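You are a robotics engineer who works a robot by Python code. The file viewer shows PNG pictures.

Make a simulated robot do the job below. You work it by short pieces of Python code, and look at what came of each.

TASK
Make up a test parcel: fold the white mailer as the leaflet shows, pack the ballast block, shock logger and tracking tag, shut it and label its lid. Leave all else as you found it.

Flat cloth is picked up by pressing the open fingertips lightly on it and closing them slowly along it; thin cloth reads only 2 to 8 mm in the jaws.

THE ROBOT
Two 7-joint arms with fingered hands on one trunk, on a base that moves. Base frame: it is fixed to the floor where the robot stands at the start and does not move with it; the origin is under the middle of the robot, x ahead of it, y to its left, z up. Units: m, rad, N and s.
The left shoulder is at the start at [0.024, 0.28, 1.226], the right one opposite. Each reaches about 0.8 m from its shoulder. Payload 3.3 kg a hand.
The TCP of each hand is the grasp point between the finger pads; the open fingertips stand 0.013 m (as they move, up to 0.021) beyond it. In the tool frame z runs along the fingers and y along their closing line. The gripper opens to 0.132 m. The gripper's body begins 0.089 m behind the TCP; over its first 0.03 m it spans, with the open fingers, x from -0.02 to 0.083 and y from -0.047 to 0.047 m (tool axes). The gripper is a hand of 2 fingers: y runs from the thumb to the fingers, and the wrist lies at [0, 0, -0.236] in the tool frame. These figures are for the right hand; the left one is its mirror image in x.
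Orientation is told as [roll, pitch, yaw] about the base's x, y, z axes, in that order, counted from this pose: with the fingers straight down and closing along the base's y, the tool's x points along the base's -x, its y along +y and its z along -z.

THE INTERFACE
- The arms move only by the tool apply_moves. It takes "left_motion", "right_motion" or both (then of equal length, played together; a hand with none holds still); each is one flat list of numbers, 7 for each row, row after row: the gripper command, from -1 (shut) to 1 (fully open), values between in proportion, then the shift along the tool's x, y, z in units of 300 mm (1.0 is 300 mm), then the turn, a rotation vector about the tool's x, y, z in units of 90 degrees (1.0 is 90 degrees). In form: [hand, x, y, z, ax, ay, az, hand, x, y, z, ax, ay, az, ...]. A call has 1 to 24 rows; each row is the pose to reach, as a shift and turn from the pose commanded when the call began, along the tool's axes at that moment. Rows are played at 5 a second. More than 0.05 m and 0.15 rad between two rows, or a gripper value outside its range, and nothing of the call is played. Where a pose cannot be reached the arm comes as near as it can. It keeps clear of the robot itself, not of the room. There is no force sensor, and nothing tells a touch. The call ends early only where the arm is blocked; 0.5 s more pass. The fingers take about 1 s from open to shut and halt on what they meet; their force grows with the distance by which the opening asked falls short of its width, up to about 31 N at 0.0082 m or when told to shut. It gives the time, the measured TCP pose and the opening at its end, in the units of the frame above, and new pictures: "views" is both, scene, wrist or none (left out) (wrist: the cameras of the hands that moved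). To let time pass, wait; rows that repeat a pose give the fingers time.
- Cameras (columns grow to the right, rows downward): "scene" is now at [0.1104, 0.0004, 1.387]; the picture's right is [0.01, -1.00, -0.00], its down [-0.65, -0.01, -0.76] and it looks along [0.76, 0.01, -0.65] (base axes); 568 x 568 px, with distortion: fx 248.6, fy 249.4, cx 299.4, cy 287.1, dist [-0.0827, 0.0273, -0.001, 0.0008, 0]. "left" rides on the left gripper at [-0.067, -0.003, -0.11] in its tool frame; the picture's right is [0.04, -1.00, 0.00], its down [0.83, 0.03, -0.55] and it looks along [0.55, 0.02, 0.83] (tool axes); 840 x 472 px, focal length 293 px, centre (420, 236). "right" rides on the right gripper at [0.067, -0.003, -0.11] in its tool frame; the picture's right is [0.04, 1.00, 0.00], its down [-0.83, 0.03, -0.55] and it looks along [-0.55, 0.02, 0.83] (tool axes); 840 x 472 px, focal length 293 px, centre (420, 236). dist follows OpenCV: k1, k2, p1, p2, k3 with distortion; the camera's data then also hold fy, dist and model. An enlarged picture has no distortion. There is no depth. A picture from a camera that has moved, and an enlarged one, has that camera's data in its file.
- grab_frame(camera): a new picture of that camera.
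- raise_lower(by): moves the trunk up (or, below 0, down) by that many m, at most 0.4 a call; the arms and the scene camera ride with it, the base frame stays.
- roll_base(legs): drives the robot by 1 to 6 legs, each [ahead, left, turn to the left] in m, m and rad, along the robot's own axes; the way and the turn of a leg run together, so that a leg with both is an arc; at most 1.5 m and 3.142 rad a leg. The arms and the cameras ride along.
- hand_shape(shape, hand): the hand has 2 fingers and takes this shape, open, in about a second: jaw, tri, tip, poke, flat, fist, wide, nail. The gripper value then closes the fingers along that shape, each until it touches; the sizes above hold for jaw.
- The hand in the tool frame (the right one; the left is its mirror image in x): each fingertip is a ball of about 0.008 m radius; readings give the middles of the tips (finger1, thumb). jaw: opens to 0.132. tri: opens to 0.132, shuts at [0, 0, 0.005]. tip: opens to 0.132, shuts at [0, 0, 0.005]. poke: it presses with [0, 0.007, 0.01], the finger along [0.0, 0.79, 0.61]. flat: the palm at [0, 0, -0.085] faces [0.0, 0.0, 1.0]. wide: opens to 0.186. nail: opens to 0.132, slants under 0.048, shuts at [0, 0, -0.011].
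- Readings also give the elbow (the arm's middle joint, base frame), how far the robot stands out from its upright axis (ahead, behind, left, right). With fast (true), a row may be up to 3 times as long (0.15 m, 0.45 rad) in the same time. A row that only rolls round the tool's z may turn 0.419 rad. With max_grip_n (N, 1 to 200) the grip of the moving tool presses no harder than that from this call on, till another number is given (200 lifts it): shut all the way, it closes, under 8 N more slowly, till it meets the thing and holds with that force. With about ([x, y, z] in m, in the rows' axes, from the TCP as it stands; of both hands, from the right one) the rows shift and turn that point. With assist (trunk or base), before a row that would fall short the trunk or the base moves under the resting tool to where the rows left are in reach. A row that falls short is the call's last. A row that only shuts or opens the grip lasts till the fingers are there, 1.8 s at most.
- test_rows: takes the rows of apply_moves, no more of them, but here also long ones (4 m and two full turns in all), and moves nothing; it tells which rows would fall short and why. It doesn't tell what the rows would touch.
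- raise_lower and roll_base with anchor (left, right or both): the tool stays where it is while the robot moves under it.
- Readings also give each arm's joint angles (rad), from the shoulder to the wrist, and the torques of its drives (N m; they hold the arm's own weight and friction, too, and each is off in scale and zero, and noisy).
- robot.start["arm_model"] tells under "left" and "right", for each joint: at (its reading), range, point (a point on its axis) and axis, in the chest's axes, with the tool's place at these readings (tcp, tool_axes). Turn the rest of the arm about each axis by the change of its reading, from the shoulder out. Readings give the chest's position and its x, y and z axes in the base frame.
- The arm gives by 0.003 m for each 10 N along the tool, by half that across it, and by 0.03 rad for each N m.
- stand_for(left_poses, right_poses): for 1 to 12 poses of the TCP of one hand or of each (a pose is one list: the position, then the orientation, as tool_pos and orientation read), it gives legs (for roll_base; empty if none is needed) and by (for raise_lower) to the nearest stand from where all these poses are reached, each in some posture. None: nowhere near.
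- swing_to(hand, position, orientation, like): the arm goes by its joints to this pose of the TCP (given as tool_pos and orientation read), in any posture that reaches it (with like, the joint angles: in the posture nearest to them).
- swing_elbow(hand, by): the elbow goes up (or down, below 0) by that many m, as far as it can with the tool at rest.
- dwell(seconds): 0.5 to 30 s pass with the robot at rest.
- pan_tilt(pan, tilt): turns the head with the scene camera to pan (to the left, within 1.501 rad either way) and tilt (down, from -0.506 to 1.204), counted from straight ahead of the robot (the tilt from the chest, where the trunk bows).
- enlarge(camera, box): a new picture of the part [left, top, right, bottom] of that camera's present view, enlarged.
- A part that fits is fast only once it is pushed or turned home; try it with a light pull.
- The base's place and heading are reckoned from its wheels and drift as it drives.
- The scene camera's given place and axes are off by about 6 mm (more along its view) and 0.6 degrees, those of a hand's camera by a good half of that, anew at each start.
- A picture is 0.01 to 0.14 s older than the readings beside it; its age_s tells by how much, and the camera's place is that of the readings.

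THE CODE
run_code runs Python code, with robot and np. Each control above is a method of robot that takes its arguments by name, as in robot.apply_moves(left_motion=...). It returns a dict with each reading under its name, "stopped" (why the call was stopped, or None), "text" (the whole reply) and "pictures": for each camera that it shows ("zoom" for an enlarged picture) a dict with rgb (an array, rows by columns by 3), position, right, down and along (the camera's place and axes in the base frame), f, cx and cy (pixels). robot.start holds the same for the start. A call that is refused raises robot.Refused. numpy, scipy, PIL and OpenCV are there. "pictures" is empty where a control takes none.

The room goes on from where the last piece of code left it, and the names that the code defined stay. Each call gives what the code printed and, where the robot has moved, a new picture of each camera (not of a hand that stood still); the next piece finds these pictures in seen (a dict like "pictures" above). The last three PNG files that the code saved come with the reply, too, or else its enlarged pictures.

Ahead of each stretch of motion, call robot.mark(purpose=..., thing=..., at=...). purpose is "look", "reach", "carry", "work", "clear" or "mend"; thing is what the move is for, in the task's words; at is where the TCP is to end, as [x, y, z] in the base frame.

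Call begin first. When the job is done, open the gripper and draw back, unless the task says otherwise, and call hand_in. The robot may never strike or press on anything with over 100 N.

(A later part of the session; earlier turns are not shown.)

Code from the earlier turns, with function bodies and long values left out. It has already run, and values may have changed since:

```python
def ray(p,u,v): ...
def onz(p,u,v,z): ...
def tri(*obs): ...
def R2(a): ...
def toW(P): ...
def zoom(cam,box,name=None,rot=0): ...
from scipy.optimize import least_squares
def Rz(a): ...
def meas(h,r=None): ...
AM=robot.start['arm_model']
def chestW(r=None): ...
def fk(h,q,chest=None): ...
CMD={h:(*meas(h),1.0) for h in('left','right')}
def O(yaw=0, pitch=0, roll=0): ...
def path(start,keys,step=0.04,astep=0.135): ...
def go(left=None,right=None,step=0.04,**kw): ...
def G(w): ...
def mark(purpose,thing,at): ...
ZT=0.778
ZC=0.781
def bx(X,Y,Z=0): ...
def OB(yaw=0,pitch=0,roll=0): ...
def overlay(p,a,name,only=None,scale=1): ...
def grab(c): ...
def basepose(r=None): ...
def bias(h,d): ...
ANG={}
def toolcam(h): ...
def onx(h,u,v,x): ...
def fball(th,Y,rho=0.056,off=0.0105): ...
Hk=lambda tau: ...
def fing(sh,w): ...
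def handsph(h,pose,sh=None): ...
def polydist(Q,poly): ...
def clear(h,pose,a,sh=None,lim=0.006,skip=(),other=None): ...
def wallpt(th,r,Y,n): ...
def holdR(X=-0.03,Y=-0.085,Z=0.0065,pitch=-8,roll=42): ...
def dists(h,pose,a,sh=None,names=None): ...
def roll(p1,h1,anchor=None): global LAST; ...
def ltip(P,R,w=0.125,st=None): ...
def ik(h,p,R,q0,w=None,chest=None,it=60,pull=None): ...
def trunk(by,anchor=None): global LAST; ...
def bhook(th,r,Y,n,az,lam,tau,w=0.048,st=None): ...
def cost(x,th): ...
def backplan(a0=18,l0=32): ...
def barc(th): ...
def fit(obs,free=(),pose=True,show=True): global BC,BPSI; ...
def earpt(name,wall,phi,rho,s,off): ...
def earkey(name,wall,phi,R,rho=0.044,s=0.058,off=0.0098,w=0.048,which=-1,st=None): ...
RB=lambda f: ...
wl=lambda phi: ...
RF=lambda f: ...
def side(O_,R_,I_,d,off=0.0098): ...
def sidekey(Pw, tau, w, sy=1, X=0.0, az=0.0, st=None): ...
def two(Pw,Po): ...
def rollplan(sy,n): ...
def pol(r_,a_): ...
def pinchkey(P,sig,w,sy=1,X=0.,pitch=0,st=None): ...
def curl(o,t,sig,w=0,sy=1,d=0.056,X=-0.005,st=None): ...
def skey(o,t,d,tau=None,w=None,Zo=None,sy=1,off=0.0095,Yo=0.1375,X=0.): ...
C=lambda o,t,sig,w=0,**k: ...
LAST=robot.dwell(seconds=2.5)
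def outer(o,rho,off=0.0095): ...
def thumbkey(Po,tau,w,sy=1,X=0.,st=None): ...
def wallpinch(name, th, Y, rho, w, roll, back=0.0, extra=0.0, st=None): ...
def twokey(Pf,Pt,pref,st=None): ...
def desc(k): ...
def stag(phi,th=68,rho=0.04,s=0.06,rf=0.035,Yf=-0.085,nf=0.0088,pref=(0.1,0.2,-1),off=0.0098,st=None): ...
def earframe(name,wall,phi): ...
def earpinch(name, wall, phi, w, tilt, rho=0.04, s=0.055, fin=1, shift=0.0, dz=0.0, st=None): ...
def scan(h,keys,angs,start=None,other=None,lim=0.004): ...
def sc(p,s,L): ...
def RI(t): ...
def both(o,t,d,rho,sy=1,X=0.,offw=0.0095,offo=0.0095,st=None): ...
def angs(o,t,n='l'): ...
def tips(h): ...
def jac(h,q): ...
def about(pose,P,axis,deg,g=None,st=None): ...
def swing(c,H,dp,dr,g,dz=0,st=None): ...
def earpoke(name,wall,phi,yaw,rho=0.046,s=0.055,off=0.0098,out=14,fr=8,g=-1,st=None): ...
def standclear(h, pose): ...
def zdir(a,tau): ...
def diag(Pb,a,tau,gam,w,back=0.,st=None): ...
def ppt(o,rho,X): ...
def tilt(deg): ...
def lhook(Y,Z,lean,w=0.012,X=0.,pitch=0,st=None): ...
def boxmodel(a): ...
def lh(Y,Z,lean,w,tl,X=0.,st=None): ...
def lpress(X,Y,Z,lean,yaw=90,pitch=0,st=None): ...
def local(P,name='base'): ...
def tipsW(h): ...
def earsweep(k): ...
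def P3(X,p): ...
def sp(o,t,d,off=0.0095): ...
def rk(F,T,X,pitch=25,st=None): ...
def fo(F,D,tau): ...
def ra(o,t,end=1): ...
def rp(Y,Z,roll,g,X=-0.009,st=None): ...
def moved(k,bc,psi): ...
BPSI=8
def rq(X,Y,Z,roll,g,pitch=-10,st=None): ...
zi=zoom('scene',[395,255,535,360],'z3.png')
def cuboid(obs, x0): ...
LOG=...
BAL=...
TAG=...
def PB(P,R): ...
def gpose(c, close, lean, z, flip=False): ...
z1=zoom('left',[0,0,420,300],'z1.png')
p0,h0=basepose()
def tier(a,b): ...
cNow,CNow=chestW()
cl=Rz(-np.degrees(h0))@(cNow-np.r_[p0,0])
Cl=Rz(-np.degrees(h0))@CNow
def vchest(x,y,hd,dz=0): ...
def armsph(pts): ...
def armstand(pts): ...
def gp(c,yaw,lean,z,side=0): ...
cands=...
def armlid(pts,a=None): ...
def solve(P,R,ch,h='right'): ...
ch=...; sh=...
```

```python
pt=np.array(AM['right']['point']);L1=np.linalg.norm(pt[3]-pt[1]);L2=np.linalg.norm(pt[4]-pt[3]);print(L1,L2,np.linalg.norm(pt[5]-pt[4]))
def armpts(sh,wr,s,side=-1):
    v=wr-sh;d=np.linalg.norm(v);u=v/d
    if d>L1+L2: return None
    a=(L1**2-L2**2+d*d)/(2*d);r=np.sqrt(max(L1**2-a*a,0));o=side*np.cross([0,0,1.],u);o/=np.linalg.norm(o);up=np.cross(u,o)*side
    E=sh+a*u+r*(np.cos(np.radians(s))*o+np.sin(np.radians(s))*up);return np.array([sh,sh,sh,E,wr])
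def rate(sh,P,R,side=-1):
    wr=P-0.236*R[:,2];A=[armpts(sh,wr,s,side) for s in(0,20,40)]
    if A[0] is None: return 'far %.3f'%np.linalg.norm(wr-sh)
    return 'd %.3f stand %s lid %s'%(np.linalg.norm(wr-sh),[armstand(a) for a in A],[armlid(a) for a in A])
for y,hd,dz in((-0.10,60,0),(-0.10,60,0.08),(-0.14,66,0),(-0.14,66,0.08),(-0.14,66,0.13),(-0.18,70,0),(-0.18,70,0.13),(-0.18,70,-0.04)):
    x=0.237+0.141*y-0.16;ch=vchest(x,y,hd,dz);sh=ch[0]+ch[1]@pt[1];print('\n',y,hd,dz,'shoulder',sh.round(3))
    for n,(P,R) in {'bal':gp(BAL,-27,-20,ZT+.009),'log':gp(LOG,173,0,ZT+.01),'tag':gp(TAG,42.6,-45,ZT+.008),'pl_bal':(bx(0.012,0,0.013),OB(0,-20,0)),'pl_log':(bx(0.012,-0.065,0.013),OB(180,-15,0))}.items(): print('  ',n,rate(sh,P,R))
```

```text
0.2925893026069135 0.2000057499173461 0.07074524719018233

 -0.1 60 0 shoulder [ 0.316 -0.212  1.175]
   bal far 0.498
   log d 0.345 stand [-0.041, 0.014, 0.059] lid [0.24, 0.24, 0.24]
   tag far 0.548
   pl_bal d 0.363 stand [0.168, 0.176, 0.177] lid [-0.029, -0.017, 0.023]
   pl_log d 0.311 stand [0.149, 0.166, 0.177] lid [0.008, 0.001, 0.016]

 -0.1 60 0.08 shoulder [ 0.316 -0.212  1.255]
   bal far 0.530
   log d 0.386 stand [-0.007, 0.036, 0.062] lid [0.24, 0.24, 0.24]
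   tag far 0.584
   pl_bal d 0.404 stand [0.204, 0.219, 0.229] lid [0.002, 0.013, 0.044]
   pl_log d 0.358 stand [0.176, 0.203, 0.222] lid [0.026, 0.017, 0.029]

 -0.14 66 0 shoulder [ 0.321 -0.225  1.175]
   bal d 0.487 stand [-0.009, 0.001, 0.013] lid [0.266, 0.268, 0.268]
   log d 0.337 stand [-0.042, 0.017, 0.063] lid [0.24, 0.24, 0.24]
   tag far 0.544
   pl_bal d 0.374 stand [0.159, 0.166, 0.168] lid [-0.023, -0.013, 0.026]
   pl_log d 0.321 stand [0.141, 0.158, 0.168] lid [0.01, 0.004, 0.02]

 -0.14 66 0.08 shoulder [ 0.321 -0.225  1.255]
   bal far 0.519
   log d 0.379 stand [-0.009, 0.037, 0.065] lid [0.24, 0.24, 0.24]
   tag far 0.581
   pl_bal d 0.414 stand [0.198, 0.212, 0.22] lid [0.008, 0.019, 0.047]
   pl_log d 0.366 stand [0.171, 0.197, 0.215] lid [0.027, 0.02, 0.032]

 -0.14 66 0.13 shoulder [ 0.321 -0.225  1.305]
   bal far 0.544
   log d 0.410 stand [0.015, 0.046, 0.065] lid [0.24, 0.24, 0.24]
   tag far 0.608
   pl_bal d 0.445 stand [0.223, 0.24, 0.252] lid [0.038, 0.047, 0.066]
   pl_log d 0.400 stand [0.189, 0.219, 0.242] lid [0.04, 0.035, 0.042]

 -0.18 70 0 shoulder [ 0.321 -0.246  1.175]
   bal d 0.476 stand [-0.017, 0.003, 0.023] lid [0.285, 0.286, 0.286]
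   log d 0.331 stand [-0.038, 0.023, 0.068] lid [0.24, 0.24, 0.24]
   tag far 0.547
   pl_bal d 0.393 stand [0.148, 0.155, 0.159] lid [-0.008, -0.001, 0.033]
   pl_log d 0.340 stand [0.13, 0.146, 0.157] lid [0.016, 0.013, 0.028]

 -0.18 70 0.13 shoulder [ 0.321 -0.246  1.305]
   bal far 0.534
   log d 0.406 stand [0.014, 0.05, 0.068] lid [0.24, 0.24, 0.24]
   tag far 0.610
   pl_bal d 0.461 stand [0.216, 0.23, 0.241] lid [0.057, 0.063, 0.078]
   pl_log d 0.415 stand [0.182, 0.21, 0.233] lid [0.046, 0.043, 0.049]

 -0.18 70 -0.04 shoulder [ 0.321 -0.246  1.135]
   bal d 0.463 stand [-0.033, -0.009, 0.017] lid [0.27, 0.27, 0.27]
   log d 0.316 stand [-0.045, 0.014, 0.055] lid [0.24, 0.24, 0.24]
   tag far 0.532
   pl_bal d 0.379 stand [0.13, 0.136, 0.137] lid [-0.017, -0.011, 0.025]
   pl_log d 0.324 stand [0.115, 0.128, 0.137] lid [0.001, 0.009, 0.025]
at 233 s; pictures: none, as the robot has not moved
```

```python
print(AM['left']['range'])
ptl=np.array(AM['left']['point'])
def solveL(P,R,ch,q3):
    best=None
    for q0 in([1.3,1.0,-1.9,1.2,-0.8,0,0],[0.2,1.4,-1.2,0.8,-0.3,0.5,1.0]):
        q,e,a,pts=ik('left',P,R,q0,chest=ch,it=120,pull=lambda q:np.array([0,0,0,0,0.2*(q3-q[4]),0,0]))
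        if best is None or e+a/200<best[1]+best[2]/200-1e-4: best=(q,e,a,pts)
    return best
for y,hd,dz in((-0.38,-45,0),(-0.36,-55,0),(-0.32,-62,0)):
    x=0.237+0.141*y-0.165;ch=vchest(x,y,hd,dz);sh=ch[0]+ch[1]@ptl[1];print('\n',round(x,3),y,hd,dz,'shoulder',sh.round(3))
    for n,(P,R) in {'bal':gp(BAL,153,28,ZT+.009),'log':gp(LOG,173,0,ZT+.01),'tag':gp(TAG,42.6,-48,ZT+.008),'tagf':gp(TAG,222.6,48,ZT+.008),'pl_bal':(bx(0.012,0,0.013),OB(180,-22,0)),'pl_bal90':(bx(0.0,0,0.013),OB(270,0,22)),'pl_log':(bx(0.012,-0.065,0.013),OB(180,-8,0)),'pl_tag':(bx(0.012,0.066,0.012),OB(90,0,40))}.items():
        for t in(-1.1,):
            q,e,a,pts=solveL(P,R,ch,t);print(n,'d',round(np.linalg.norm(P-0.236*R[:,2]-sh),3),'err',round(e*1000),q.round(2),'elbow',pts[3].round(2),'stand',armstand(pts),standclear('left',(P,R,0))[1],'lid',armlid(pts))
```

```text
[[-1.15192, 2.96706], [-0.40143, 2.56563], [-2.56563, 2.56563], [0.03491, 2.51327], [-1.46608, 1.46608], [-2.00713, 2.00713], [-3.00197, 3.00197]]

 0.018 -0.38 -45 0 shoulder [ 0.241 -0.199  1.174]
bal d 0.538 err 0 [ 1.36  0.35 -1.5   0.39 -0.88 -0.23  0.27] elbow [ 0.49 -0.34  1.11] stand -0.006 0.133 lid 0.25
log d 0.414 err 0 [ 1.77  0.99 -2.18  1.58 -1.1   0.08  1.24] elbow [ 0.53 -0.16  1.19] stand 0.091 0.036 lid 0.149
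tag d 0.614 err 256 [ 1.37  0.7  -2.57  0.03 -0.09  0.84 -0.62] elbow [ 0.52 -0.23  1.1 ] stand 0.052 0.285 lid 0.143
tagf d 0.614 err 65 [ 0.98  0.83 -0.56  0.28 -0.02 -0.85 -0.26] elbow [ 0.51 -0.19  1.07] stand 0.083 0.285 lid 0.091
pl_bal d 0.366 err 42 [ 1.42  2.57 -2.15  1.92 -0.51 -0.09  0.07] elbow [0.2  0.09 1.2 ] stand 0.237 0.379 lid 0.105
pl_bal90 d 0.347 err 0 [ 1.26  2.2  -1.98  1.96 -1.1  -0.37  2.25] elbow [0.32 0.08 1.21] stand 0.237 0.304 lid 0.015
pl_log d 0.341 err 0 [ 1.43  2.45 -1.97  2.01 -0.93 -0.14  0.42] elbow [0.24 0.09 1.2 ] stand 0.237 0.319 lid 0.059
pl_tag d 0.376 err 0 [ 1.14  1.97 -2.1   1.81 -1.1  -0.53 -0.72] elbow [0.38 0.06 1.2 ] stand 0.237 0.296 lid -0.008

 0.021 -0.36 -55 0 shoulder [ 0.272 -0.221  1.174]
bal d 0.503 err 0 [ 1.22  0.75 -1.28  0.93 -0.98 -0.48  0.44] elbow [ 0.54 -0.3   1.1 ] stand 0.024 0.133 lid 0.199
log d 0.38 err 0 [ 1.85  1.28 -2.23  1.77 -1.14 -0.01  1.31] elbow [ 0.56 -0.15  1.18] stand 0.097 0.036 lid 0.139
tag d 0.586 err 211 [ 1.3   0.92 -2.57  0.17 -0.14  0.72 -0.65] elbow [ 0.55 -0.24  1.09] stand 0.064 0.285 lid 0.145
tagf d 0.586 err 32 [ 0.91  0.93 -0.35  0.07  0.01 -0.7  -0.32] elbow [ 0.55 -0.22  1.08] stand 0.067 0.285 lid 0.122
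pl_bal d 0.377 err 15 [-1.02  1.45 -1.75  1.73  1.47 -0.39  0.78] elbow [ 0.47 -0.01  1.15] stand 0.196 0.379 lid 0.026
pl_bal90 d 0.345 err 0 [ 1.19  2.41 -2.16  1.99 -0.87 -0.35  2.18] elbow [0.34 0.06 1.24] stand 0.204 0.304 lid 0.017
pl_log d 0.343 err 19 [ 1.24  2.57 -2.17  2.02 -0.61 -0.07  0.38] elbow [0.29 0.06 1.24] stand 0.204 0.319 lid 0.049
pl_tag d 0.374 err 0 [ 1.34  2.27 -2.3   1.83 -1.06 -0.61 -0.86] elbow [0.37 0.05 1.2 ] stand 0.204 0.296 lid -0.007

 0.027 -0.32 -62 0 shoulder [ 0.292 -0.212  1.174]
bal d 0.492 err 0 [ 1.2   0.87 -1.29  1.03 -1.   -0.5   0.57] elbow [ 0.57 -0.29  1.1 ] stand 0.042 0.133 lid 0.195
log d 0.365 err 0 [ 1.88  1.4  -2.24  1.86 -1.18 -0.06  1.39] elbow [ 0.58 -0.14  1.18] stand 0.1 0.036 lid 0.134
tag d 0.566 err 142 [ 1.09  0.96 -2.57  0.17 -0.3   0.59 -0.73] elbow [ 0.56 -0.23  1.06] stand 0.059 0.285 lid 0.131
tagf d 0.566 err 23 [ 0.82  0.97 -0.17  0.03  0.04 -0.65 -0.35] elbow [ 0.57 -0.22  1.07] stand 0.071 0.285 lid 0.126
pl_bal d 0.365 err 34 [-1.15  1.3  -1.54  1.79  1.47 -0.4   0.67] elbow [0.49 0.   1.13] stand 0.188 0.379 lid 0.003
pl_bal90 d 0.329 err 0 [ 1.15  2.51 -2.29  2.08 -0.76 -0.39  2.23] elbow [0.36 0.06 1.25] stand 0.193 0.304 lid 0.015
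pl_log d 0.328 err 38 [ 1.14  2.57 -2.35  2.1  -0.4  -0.1   0.41] elbow [0.35 0.06 1.26] stand 0.193 0.319 lid 0.036
pl_tag d 0.358 err 0 [ 1.31  2.38 -2.4   1.92 -1.   -0.64 -0.78] elbow [0.39 0.06 1.21] stand 0.193 0.296 lid -0.011
at 233 s; pictures: none, as the robot has not moved
```

```python
mark('reach','ballast block',[0.58,-0.29,0.93])
trunk(0.14)
print(chestW()[0],basepose())
zd=zoom('scene',[385,235,465,345],'z1.png');zs=zoom('scene',[170,230,370,430]);overlay(zs,ANG,'z2.png',scale=2)
```

```text
left pos [0.2615 0.271  1.0906] err [0. 0. 0.] rot [0. 0. 0.] w 0.0 q [ 1.69  1.06 -1.32  2.46 -1.41  0.18  0.38] tau [ 8.9 -0.4  4.5 -2.3  0.5  0.  -0.3]
right pos [0.4426 0.0048 0.9966] err [0. 0. 0.] rot [0. 0. 0.] w 0.0 q [ 1.78 -0.19 -2.    1.18 -1.25  0.21 -1.77] tau [12.9  1.2  4.  -1.5 -0.1 -0.2 -0.3]
t 235.5  
[ 0.0043 -0.0177  1.3093] (array([-0.0067, -0.0246]), 0.17000000000000015)
at 235 s; pictures: scene, right, left, z1.png, z2.png
```

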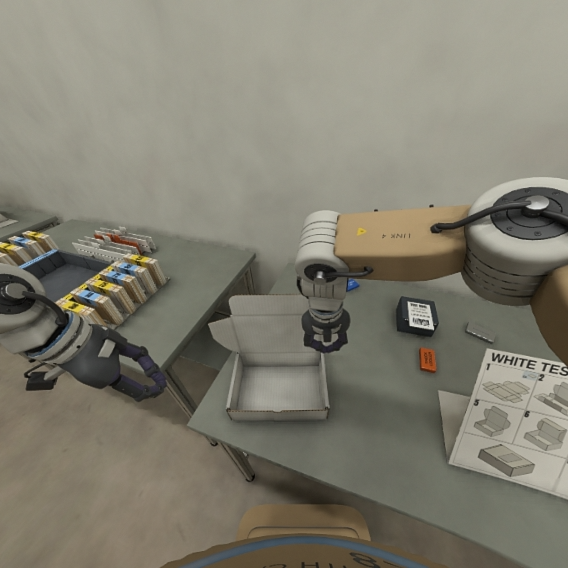

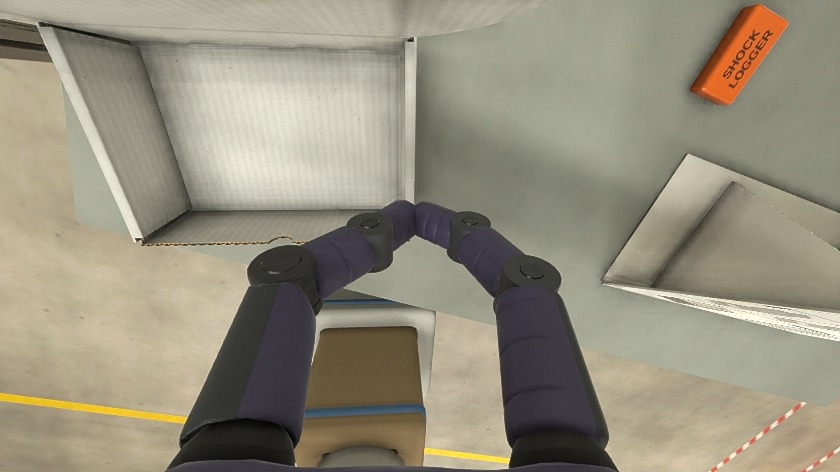

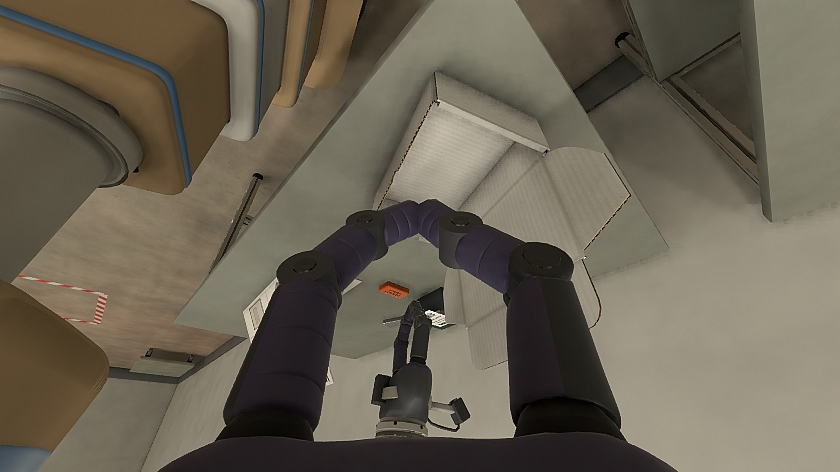

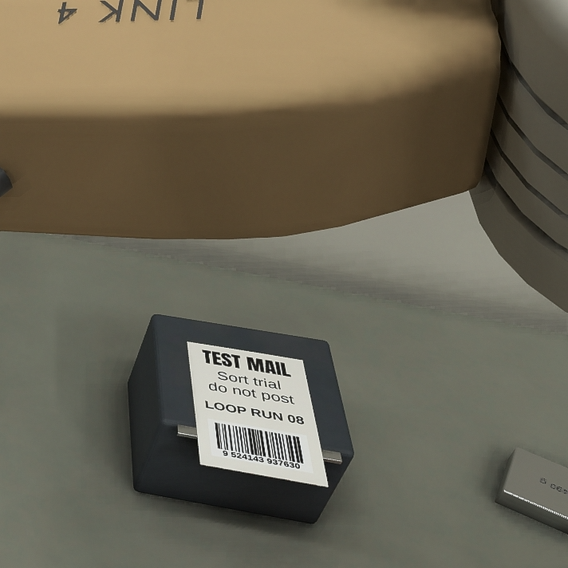

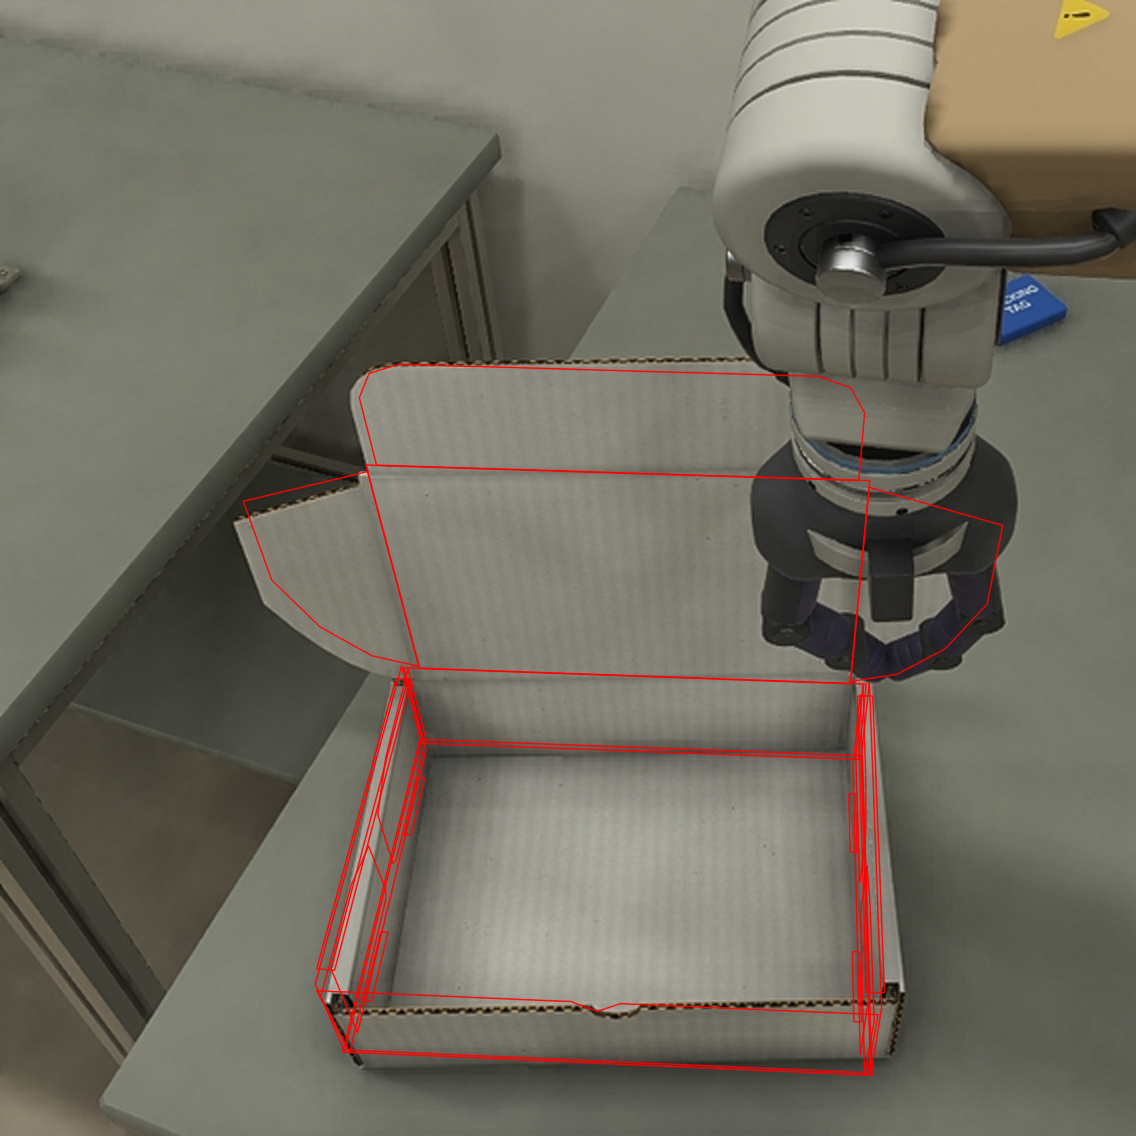

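```python
import inspect
names=['toW','toB','grab','zoom','ray','onz','proj','tri','sc','fit','cuboid','overlay','boxmodel','panel','local','bx','tobox','meas','report','tips','tipsW','desc','resync','bias','mark','shape','go','play','path','lerp','ok','check','roll','trunk','basepose','chestW','G','O','OB','about','twokey','gp','diag','scan','clear','dists','standclear','armstand','armlid','vchest','ik','fk']
s=grab('scene')
from PIL import Image
Image.fromarray(s['rgb']).resize((1136,1136),Image.BICUBIC).save('s.png')
print(LAST['head pan, tilt'], LAST['trunk travel left (down, up)'], LAST['stands out'], basepose(), chestW())
print({k:v for k,v in s.items() if k!='rgb'})
rw=grab('right'); Image.fromarray(rw['rgb']).save('rw.png')
print(meas('right'),meas('left'))
print(toW(LAST['right_elbow']), toW(LAST['left_elbow']), LAST['right_joint angles'], LAST['left_joint angles'])
```

```text
[0.01, 0.707] [-0.592, 0.169] [0.515, 0.295, 0.587, 0.339] (array([-0.0067, -0.0246]), 0.17000000000000015) (array([ 0.0043, -0.0177,  1.3093]), array([[ 0.9856, -0.169 ,  0.0091],
       [ 0.1689,  0.9856,  0.0034],
       [-0.0095, -0.0018,  1.    ]]))
{'position': array([0.1038, 0.0005, 1.4701]), 'right': array([ 0.179 , -0.9838,  0.0018]), 'down': array([-0.642 , -0.1182, -0.7576]), 'along': array([ 0.7455,  0.1344, -0.6528]), 'f': 248.6, 'cx': 299.4, 'cy': 287.1, 'fy': 249.4, 'dist': array([-0.0827,  0.0273, -0.001 ,  0.0008,  0.    ]), 'model': 'radial', 'age_s': 0.047}
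(array([0.4426, 0.0048, 0.9966]), array([[ 0.9734,  0.1754,  0.1473],
       [ 0.1846, -0.9815, -0.0514],
       [ 0.1356,  0.0772, -0.9878]])) (array([0.2615, 0.271 , 1.0906]), array([[ 0.5723, -0.7906,  0.2178],
       [-0.7432, -0.6123, -0.2698],
       [ 0.3467, -0.0075, -0.938 ]]))
[ 0.3292 -0.1667  1.3544] [0.0965 0.5226 1.3373] [1.782, -0.192, -2.004, 1.183, -1.251, 0.209, -1.766] [1.688, 1.059, -1.319, 2.459, -1.412, 0.175, 0.377]
at 235 s; pictures: s.png, rw.png
```

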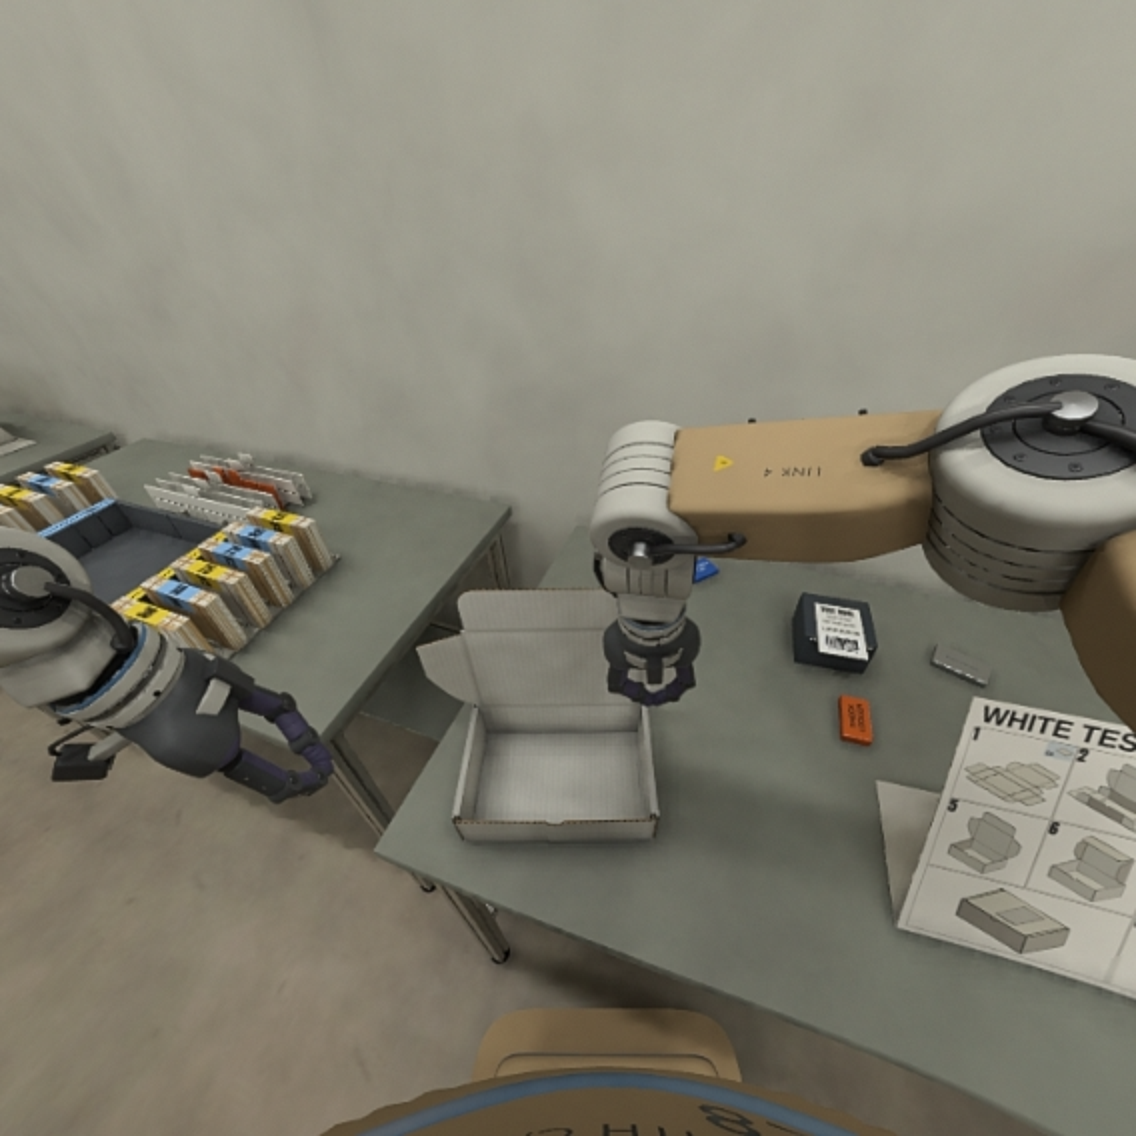

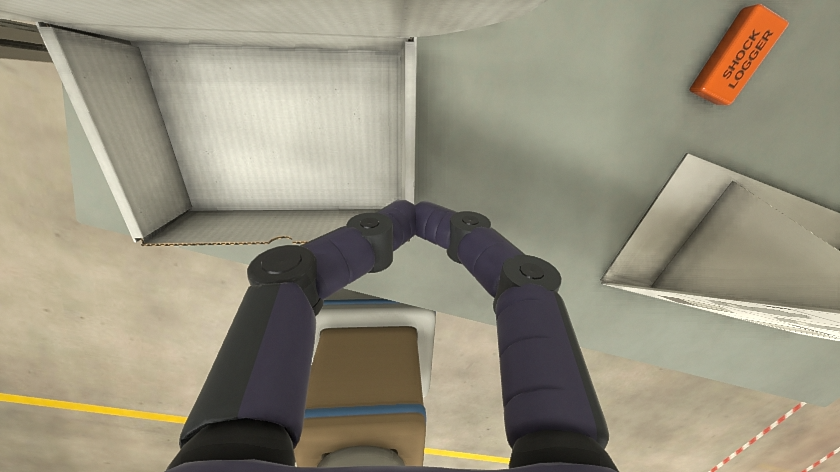

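```python
zs=zoom('scene',[195,270,355,430],'zs.png')
zd2=zoom('scene',[385,285,455,385],'zd2.png')
print(zs['rgb'].shape, zd2['rgb'].shape)
im=Image.open('zs.png'); im.resize((im.width*2,im.height*2),Image.BICUBIC).save('zs.png')
im=Image.open('zd2.png'); im.resize((im.width*2,im.height*2),Image.BICUBIC).save('zd2.png')
```

```text
(568, 568, 3) (568, 568, 3)
at 235 s; pictures: zs.png, zd2.png
```

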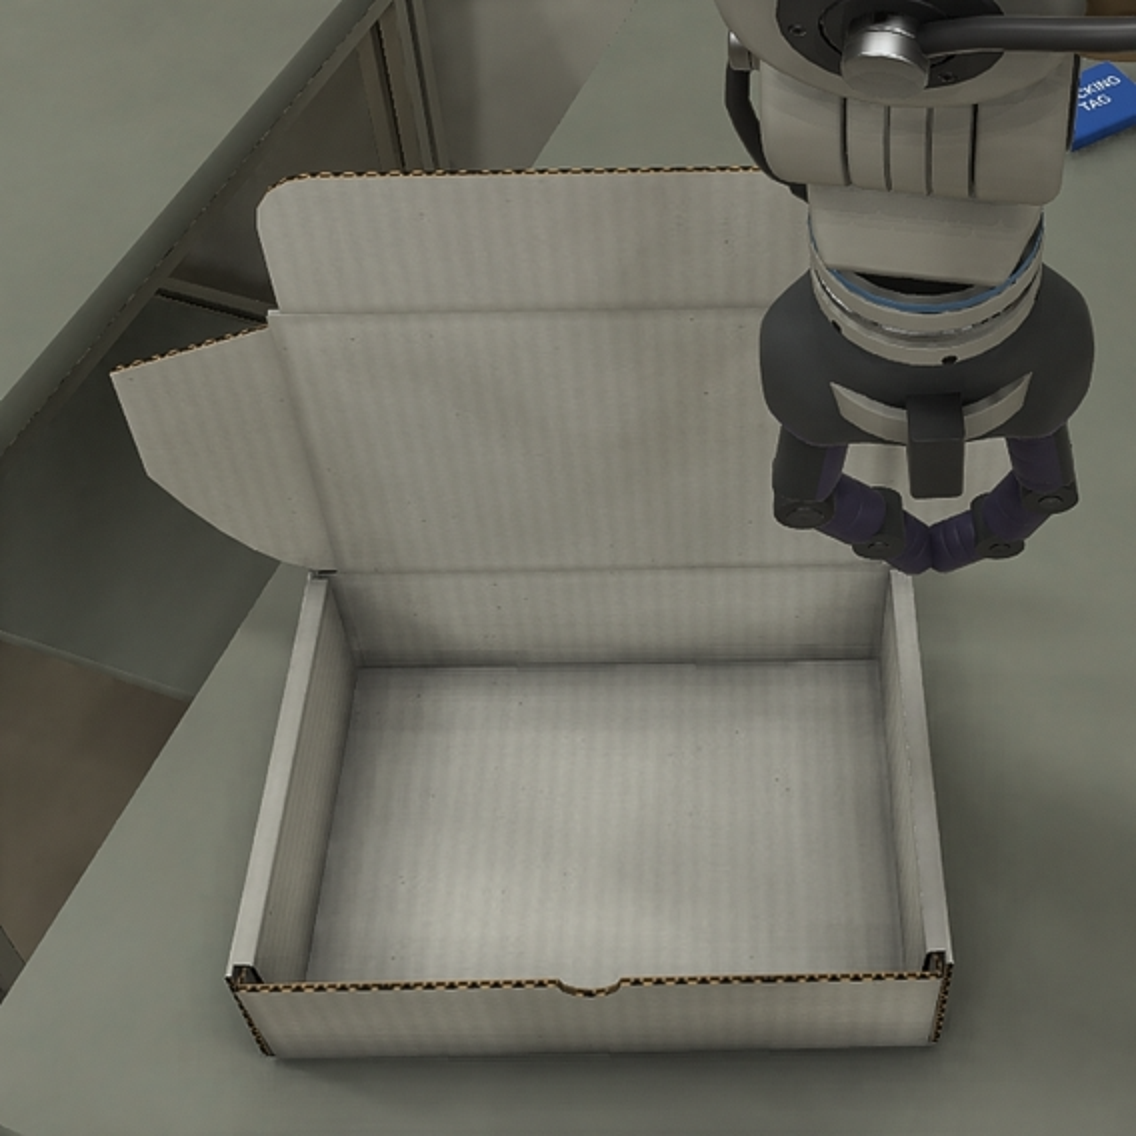

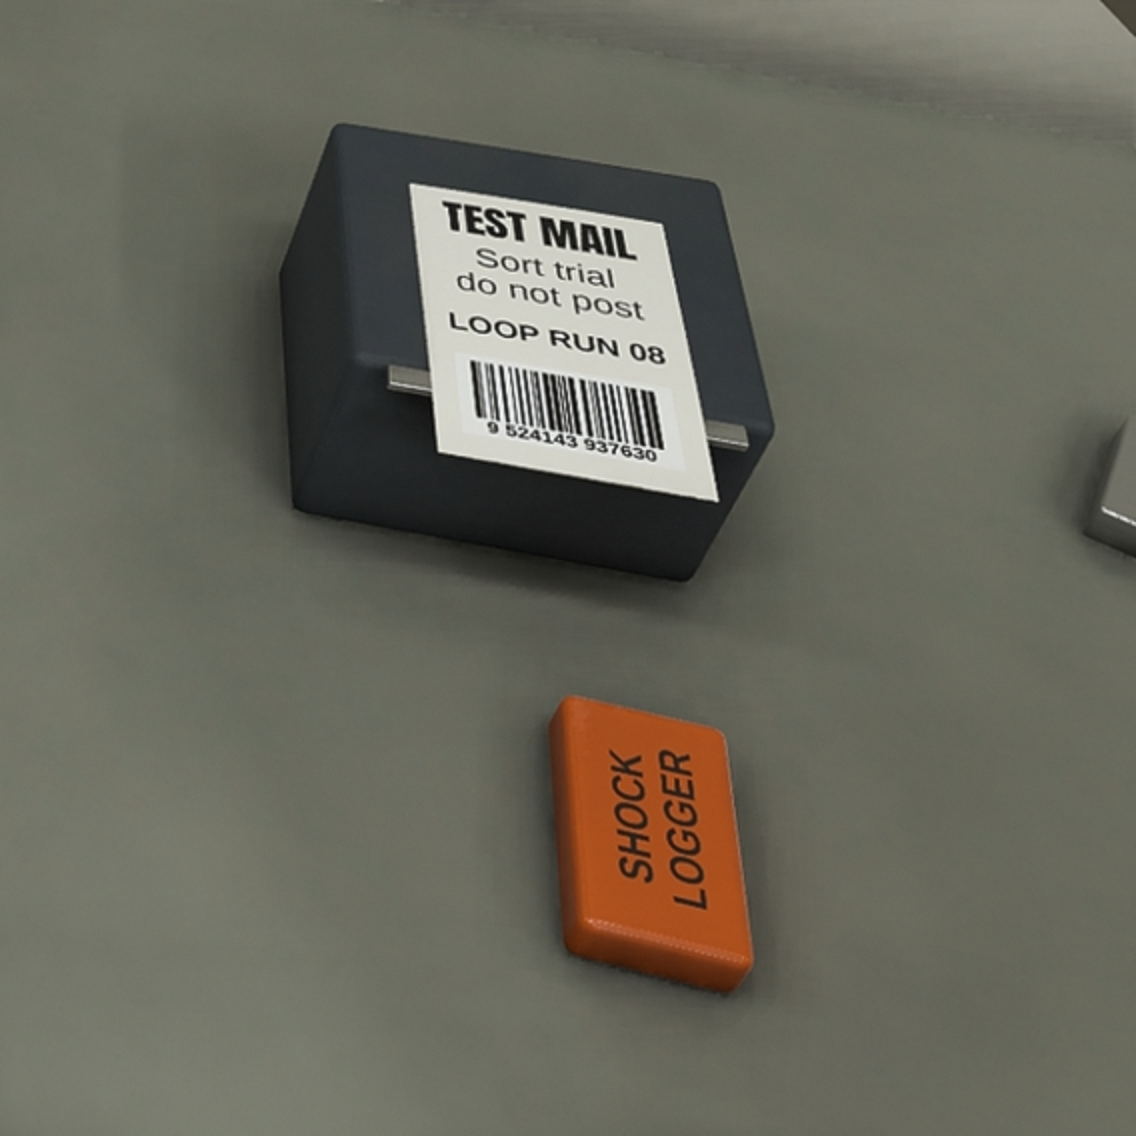

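```python
P={'tl':(227,976,0.0715),'tr':(953,964,0.0715),'bl':(270,1055,-0.003),'br':(938,1043,-0.003),'fl':(358,667,0),'fr':(878,659,0)}
W_={k:onz(zs,u/2,v/2,ZC+z) for k,(u,v,z) in P.items()}
for k,v in W_.items(): print(k,v.round(4))
for a,b in(('tl','tr'),('bl','br'),('fl','fr')):
    d=W_[a]-W_[b]; print(a,b,np.linalg.norm(d).round(4),np.degrees(np.arctan2(-d[0],d[1])).round(2),((W_[a]+W_[b])/2).round(4))
# label
lab={'FL':(410,183),'FR':(664,223),'NR':(719,501),'NL':(439,452)}
for z in(0.84,0.85,0.86):
    Q={k:onz(zd2,u/2,v/2,z) for k,(u,v) in lab.items()}
    print(z,{k:v[:2].round(4) for k,v in Q.items()}, np.linalg.norm(Q['NL']-Q['NR']).round(4), np.linalg.norm(Q['FL']-Q['FR']).round(4), np.linalg.norm(Q['FL']-Q['NL']).round(4))
# dispenser
bot={'bNL':(293,510),'bNR':(690,582),'bFL':(280,275)}
for k,(u,v) in bot.items(): print(k,onz(zd2,u/2,v/2,ZT).round(4))
for z in (0.84,0.85,0.86):
    print(z,[onz(zd2,u/2,v/2,z)[:2].round(4) for u,v in((355,362),(775,430),(718,183),(335,123))])
print(tri((zd2,439/2,452/2),(zi,110,238)), tri((zd2,719/2,501/2),(zi,220,254)), zi['position'], zd2['position'])
```

```text
tl [0.3233 0.2238 0.8525]
tr [ 0.3732 -0.0264  0.8525]
bl [0.3253 0.2229 0.778 ]
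br [ 0.3753 -0.0266  0.778 ]
fl [0.4864 0.2462 0.781 ]
fr [0.5327 0.0157 0.781 ]
tl tr 0.2551 11.27 [0.3482 0.0987 0.8525]
bl br 0.2544 11.32 [0.3503 0.0981 0.778 ]
fl fr 0.235 11.36 [0.5096 0.1309 0.781 ]
0.84 {'FL': array([ 0.8151, -0.2767]), 'FR': array([ 0.8106, -0.3558]), 'NR': array([ 0.6911, -0.3463]), 'NL': array([ 0.6958, -0.2679])} 0.0785 0.0792 0.1197
0.85 {'FL': array([ 0.8038, -0.2723]), 'FR': array([ 0.7993, -0.3501]), 'NR': array([ 0.6818, -0.3408]), 'NL': array([ 0.6864, -0.2637])} 0.0773 0.0779 0.1178
0.86 {'FL': array([ 0.7925, -0.2679]), 'FR': array([ 0.7881, -0.3445]), 'NR': array([ 0.6725, -0.3353]), 'NL': array([ 0.677 , -0.2594])} 0.076 0.0767 0.1159
bNL [ 0.7201 -0.2441  0.778 ]
bNR [ 0.7128 -0.3638  0.778 ]
bFL [ 0.8283 -0.2519  0.778 ]
0.84 [array([ 0.7289, -0.248 ]), array([ 0.7232, -0.3694]), array([ 0.8336, -0.3776]), array([ 0.8411, -0.256 ])]
0.85 [array([ 0.7189, -0.244 ]), array([ 0.7133, -0.3635]), array([ 0.8221, -0.3716]), array([ 0.8294, -0.2519])]
0.86 [array([ 0.709 , -0.2401]), array([ 0.7035, -0.3577]), array([ 0.8105, -0.3656]), array([ 0.8177, -0.2478])]
(array([ 0.6807, -0.2605,  0.8563]), [0.0006, 0.0006]) (array([ 0.6725, -0.335 ,  0.8601]), [0.0003, 0.0003]) [0.1081 0.0001 1.3346] [0.1038 0.0005 1.4701]
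at 235 s; pictures: none, as the robot has not moved
```

```python
BC=np.array([0.431,0.115]); BPSI=11.3
ANG.update(L=0,B=89)
overlay(zs,ANG,'ov.png',scale=2)
q=np.array(LAST['right_joint angles'])
out=fk('right',q); print([np.round(o,3) for o in out][:3])
print(ik('right',*meas('right'),q))
import dis
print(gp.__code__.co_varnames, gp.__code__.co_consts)
print(gp(BAL,153,20,0.79), gp(BAL,153,-20,0.79))
print(vchest(0.052,-0.18,70), vchest(0.052,-0.18,np.radians(70)))
print([ (j['at'],j['range']) for j in robot.start['arm_model']['right']['joints']] if 'joints' in robot.start['arm_model']['right'] else robot.start['arm_model']['right'])
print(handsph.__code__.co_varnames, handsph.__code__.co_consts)
```

```text
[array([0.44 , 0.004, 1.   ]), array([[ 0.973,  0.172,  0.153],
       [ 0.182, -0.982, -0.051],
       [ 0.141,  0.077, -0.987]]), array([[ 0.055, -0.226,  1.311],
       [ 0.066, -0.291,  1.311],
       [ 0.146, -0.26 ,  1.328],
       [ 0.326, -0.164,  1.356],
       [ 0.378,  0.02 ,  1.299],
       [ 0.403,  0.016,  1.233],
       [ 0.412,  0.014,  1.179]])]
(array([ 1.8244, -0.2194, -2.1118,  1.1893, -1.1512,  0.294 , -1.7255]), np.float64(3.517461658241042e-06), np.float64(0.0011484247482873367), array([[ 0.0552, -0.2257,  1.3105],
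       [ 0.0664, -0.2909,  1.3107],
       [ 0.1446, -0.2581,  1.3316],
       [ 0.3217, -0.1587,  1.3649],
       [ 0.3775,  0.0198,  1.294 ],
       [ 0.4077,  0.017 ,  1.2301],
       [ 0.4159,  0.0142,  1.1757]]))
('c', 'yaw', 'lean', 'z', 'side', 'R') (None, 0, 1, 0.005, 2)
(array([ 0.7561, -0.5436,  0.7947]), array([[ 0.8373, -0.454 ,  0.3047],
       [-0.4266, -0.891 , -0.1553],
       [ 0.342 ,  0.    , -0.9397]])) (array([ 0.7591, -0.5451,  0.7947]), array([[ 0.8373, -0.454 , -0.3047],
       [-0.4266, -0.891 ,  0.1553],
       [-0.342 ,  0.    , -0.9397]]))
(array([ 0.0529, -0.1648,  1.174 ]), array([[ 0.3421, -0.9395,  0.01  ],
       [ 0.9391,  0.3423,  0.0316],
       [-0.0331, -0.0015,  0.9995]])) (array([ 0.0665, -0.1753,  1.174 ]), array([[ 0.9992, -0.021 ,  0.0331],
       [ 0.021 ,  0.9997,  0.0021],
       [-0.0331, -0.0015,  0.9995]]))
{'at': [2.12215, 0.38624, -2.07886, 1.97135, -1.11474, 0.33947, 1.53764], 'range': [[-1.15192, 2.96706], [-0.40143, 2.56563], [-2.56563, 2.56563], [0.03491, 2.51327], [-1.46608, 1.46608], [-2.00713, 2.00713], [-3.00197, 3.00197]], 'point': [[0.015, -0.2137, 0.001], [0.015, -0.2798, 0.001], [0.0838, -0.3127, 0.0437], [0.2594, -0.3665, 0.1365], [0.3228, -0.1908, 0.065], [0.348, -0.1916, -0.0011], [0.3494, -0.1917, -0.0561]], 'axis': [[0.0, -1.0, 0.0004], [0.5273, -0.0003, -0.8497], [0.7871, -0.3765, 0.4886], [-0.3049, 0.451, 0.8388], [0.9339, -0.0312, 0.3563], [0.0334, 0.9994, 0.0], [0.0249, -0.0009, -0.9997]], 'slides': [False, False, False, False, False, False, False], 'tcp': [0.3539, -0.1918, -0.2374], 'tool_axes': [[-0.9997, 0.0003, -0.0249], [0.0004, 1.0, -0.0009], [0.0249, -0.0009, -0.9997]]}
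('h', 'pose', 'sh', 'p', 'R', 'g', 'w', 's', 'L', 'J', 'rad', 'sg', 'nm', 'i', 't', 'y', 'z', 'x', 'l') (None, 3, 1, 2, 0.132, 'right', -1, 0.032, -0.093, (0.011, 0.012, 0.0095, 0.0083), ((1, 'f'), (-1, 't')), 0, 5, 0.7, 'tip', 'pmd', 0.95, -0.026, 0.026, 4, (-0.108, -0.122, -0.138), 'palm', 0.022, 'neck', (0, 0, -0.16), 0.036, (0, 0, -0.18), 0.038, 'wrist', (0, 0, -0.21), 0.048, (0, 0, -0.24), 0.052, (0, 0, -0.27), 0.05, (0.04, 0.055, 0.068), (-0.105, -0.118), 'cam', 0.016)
at 235 s; pictures: ov.png
```

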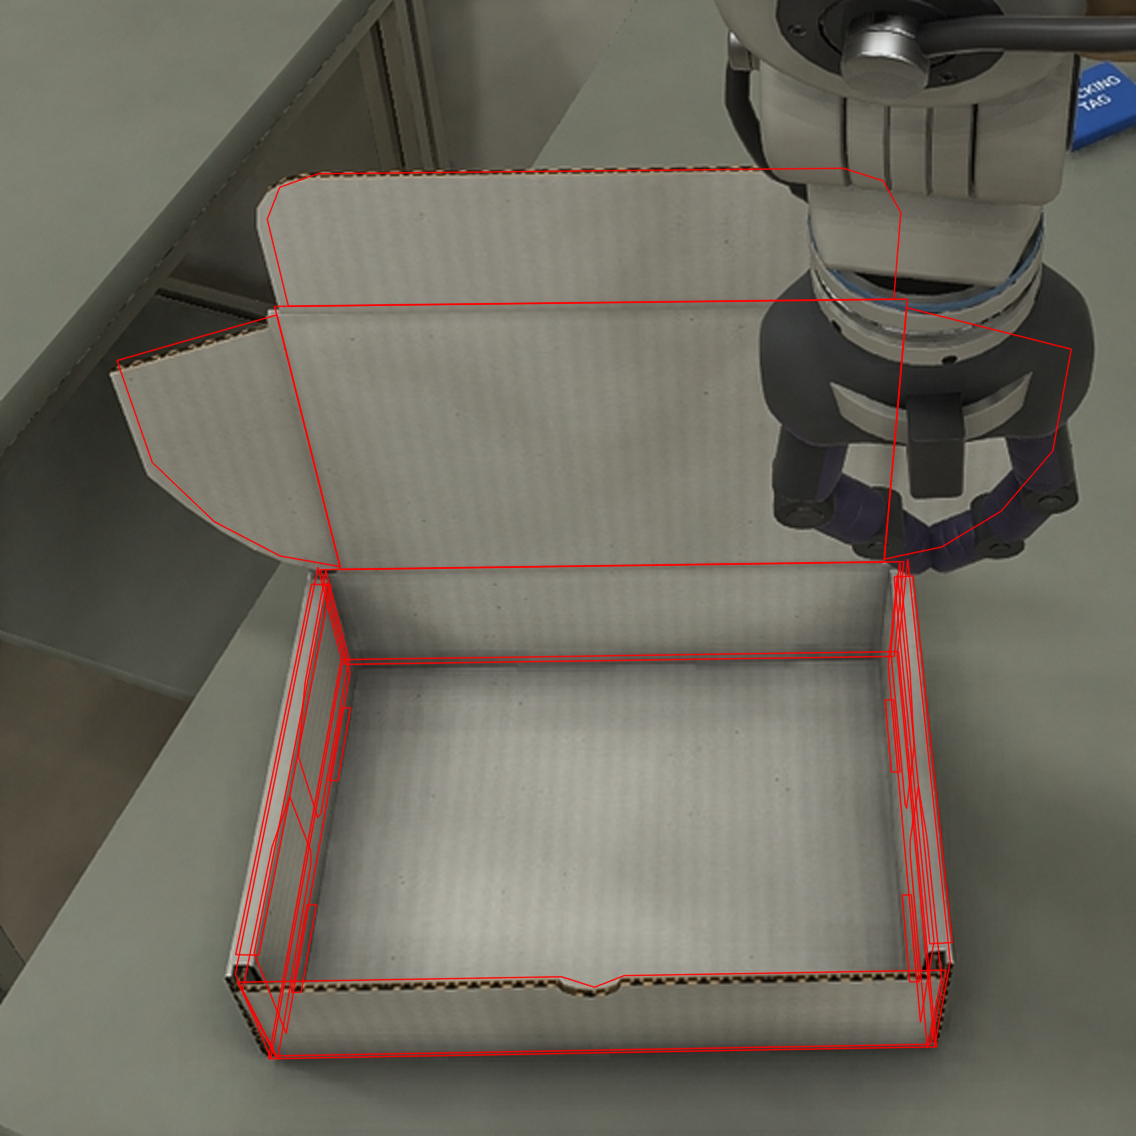

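```python
def simseq(h,keys,q0,chest,start=None,lab=None,w=None):
    q=np.array(q0,float); prev=start
    for i,k in enumerate(keys):
        rows=path(prev,[k]) if prev is not None else [k]
        worst=0; ms=9; ml=9
        for r_ in rows:
            q,e,a,pts=ik(h,r_[0],r_[1],q,chest=chest,w=w); worst=max(worst,e)
            ms=min(ms,np.min(armstand(pts))); ml=min(ml,np.min(armlid(pts)))
        sh=pts[1]; wr=pts[5]
        print(lab[i] if lab else i,len(rows),'err %.4f'%worst,'q',q.round(2),'elbow',pts[3].round(2),'reach %.3f'%np.linalg.norm(wr-sh),'stand %.3f lid %.3f'%(ms,ml), standclear(h,k))
        prev=k
    return q
q=np.array(LAST['right_joint angles'])
A1=(np.array([0.50,-0.17,0.985]),O(182,-12,0),-0.2)
A2=(np.array([0.59,-0.31,0.95]),gp(BAL,160,15,0)[1],G(0.11))
q=simseq('right',[A1,A2],q,chestW(),start=CMD['right'])
c0=chestW()
for t in np.linspace(0,1,7)[1:]:
    ch=vchest(-0.007+t*0.059,-0.025-t*0.155,9.7+t*60.3,0.135)
    q=simseq('right',[A2],q,ch)
ch=vchest(0.052,-0.18,70,0.135)
g=gp(BAL,153,20,ZT+0.016)
up=np.array([0,0,1.])
K=[(g[0]+0.08*up-0.03*g[1][:,2],g[1],0.6),(g[0],g[1],0.6),(g[0]+0.09*up,g[1],0.3),(np.array([0.62,-0.25,0.93]),O(175,-15,0),0.3),(bx(-0.02,-0.08,0.12),OB(180,-18,0),0.3),(bx(-0.018,0.04,0.11),OB(180,-20,0),0.3),(bx(-0.015,0.04,0.018),OB(180,-20,0),0.3)]
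q=simseq('right',K,q,ch,start=A2)
for k in K[-3:]: print(clear('right',k,ANG))
```

```text
0 5 err 0.0000 q [ 1.86  0.37 -2.19  1.6  -1.01  0.04 -1.79] elbow [ 0.35 -0.33  1.37] reach 0.414 stand 0.246 lid 0.216 ('fp', np.float64(0.101))
1 5 err 0.0000 q [ 1.69  0.51 -2.22  1.1  -0.97  0.1  -1.95] elbow [ 0.35 -0.37  1.32] reach 0.485 stand 0.164 lid 0.265 ('palm', np.float64(0.063))
0 1 err 0.0000 q [ 1.79  0.82 -2.2   1.5  -1.04 -0.09 -1.77] elbow [ 0.39 -0.41  1.33] reach 0.430 stand 0.167 lid 0.308 ('palm', np.float64(0.063))
0 1 err 0.0000 q [ 1.85  1.1  -2.22  1.77 -1.12 -0.23 -1.63] elbow [ 0.43 -0.44  1.33] reach 0.381 stand 0.170 lid 0.310 ('palm', np.float64(0.063))
0 1 err 0.0000 q [ 1.93  1.38 -2.25  1.99 -1.24 -0.35 -1.52] elbow [ 0.46 -0.46  1.32] reach 0.338 stand 0.172 lid 0.310 ('palm', np.float64(0.063))
0 1 err 0.0000 q [ 1.42  1.66 -1.72  2.18 -1.33 -0.42 -1.42] elbow [ 0.49 -0.47  1.31] reach 0.301 stand 0.173 lid 0.308 ('palm', np.float64(0.063))
0 1 err 0.0000 q [ 1.03  1.9  -1.54  2.33 -1.12 -0.46 -1.35] elbow [ 0.51 -0.46  1.35] reach 0.272 stand 0.174 lid 0.307 ('palm', np.float64(0.063))
0 1 err 0.0000 q [ 1.01  2.12 -1.74  2.42 -0.92 -0.52 -1.38] elbow [ 0.53 -0.44  1.38] reach 0.253 stand 0.174 lid 0.307 ('palm', np.float64(0.063))
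0 8 err 0.0000 q [ 1.45  2.23 -2.24  1.3  -0.59  0.02 -2.27] elbow [ 0.49 -0.48  1.32] reach 0.473 stand 0.170 lid 0.326 ('wrist', np.float64(0.186))
1 3 err 0.0000 q [ 2.25  2.27 -2.46  0.69 -0.7  -0.1  -2.86] elbow [ 0.5  -0.44  1.19] reach 0.532 stand 0.078 lid 0.361 ('wrist', np.float64(0.169))
2 3 err 0.0000 q [ 1.69  2.25 -2.23  1.14 -0.73 -0.04 -2.47] elbow [ 0.49 -0.48  1.28] reach 0.489 stand 0.101 lid 0.364 ('wrist', np.float64(0.188))
3 9 err 0.0000 q [ 1.27  1.97 -1.85  2.28 -1.   -0.52 -1.63] elbow [ 0.55 -0.42  1.33] reach 0.282 stand 0.164 lid 0.271 ('palm', np.float64(0.105))
4 9 err 0.0000 q [ 1.69  0.33 -2.3   2.07 -1.2  -0.37 -0.41] elbow [ 0.49 -0.01  1.32] reach 0.324 stand 0.181 lid 0.134 ('fp', np.float64(0.29))
5 4 err 0.0000 q [ 1.63  0.08 -2.25  1.47 -1.16 -0.13 -0.7 ] elbow [0.42 0.03 1.3 ] reach 0.429 stand 0.260 lid 0.166 ('fp', np.float64(0.406))
6 3 err 0.0000 q [ 1.34  0.04 -2.22  1.11 -1.08 -0.25 -0.92] elbow [0.41 0.02 1.22] reach 0.479 stand 0.256 lid 0.118 ('fp', np.float64(0.404))
{}
{}
{'base': 'ftip+5i'}
at 235 s; pictures: none, as the robot has not moved
```

```python
g=gp(BAL,153,20,ZT+0.016)
mark('reach','ballast block',g[0])
A2=(np.array([0.60,-0.305,0.955]),gp(BAL,160,12,0)[1],G(0.112))
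A1=(np.array([0.50,-0.16,0.985]),O(180,-11,0),-0.2)
r=go(right=[A1,A2])
print(toW(LAST['right_elbow']),tipsW('right'))
```

```text
left pos [0.2616 0.2701 1.0898] err [ 0.1 -0.9 -0.8] rot [ 0. -0.  0.] w 0.0 q [ 1.69  1.06 -1.32  2.46 -1.41  0.18  0.38] tau [ 8.4 -0.4  4.3 -2.9  0.6 -0.1 -0.4]
right pos [ 0.6008 -0.3026  0.9561] err [0.8 2.4 1.1] rot [-0.1 -0.3 -0.1] w 0.1118 q [ 1.66  0.45 -2.16  0.95 -1.04  0.18 -2.03] tau [14.2 -1.3  3.  -1.9  0.3 -0.2 -0.4]
t 238.8  
[ 0.3558 -0.3496  1.3176] [array([ 0.58  , -0.3635,  0.9505]), array([ 0.6247, -0.2421,  0.9514])]
at 239 s; pictures: scene, right
```

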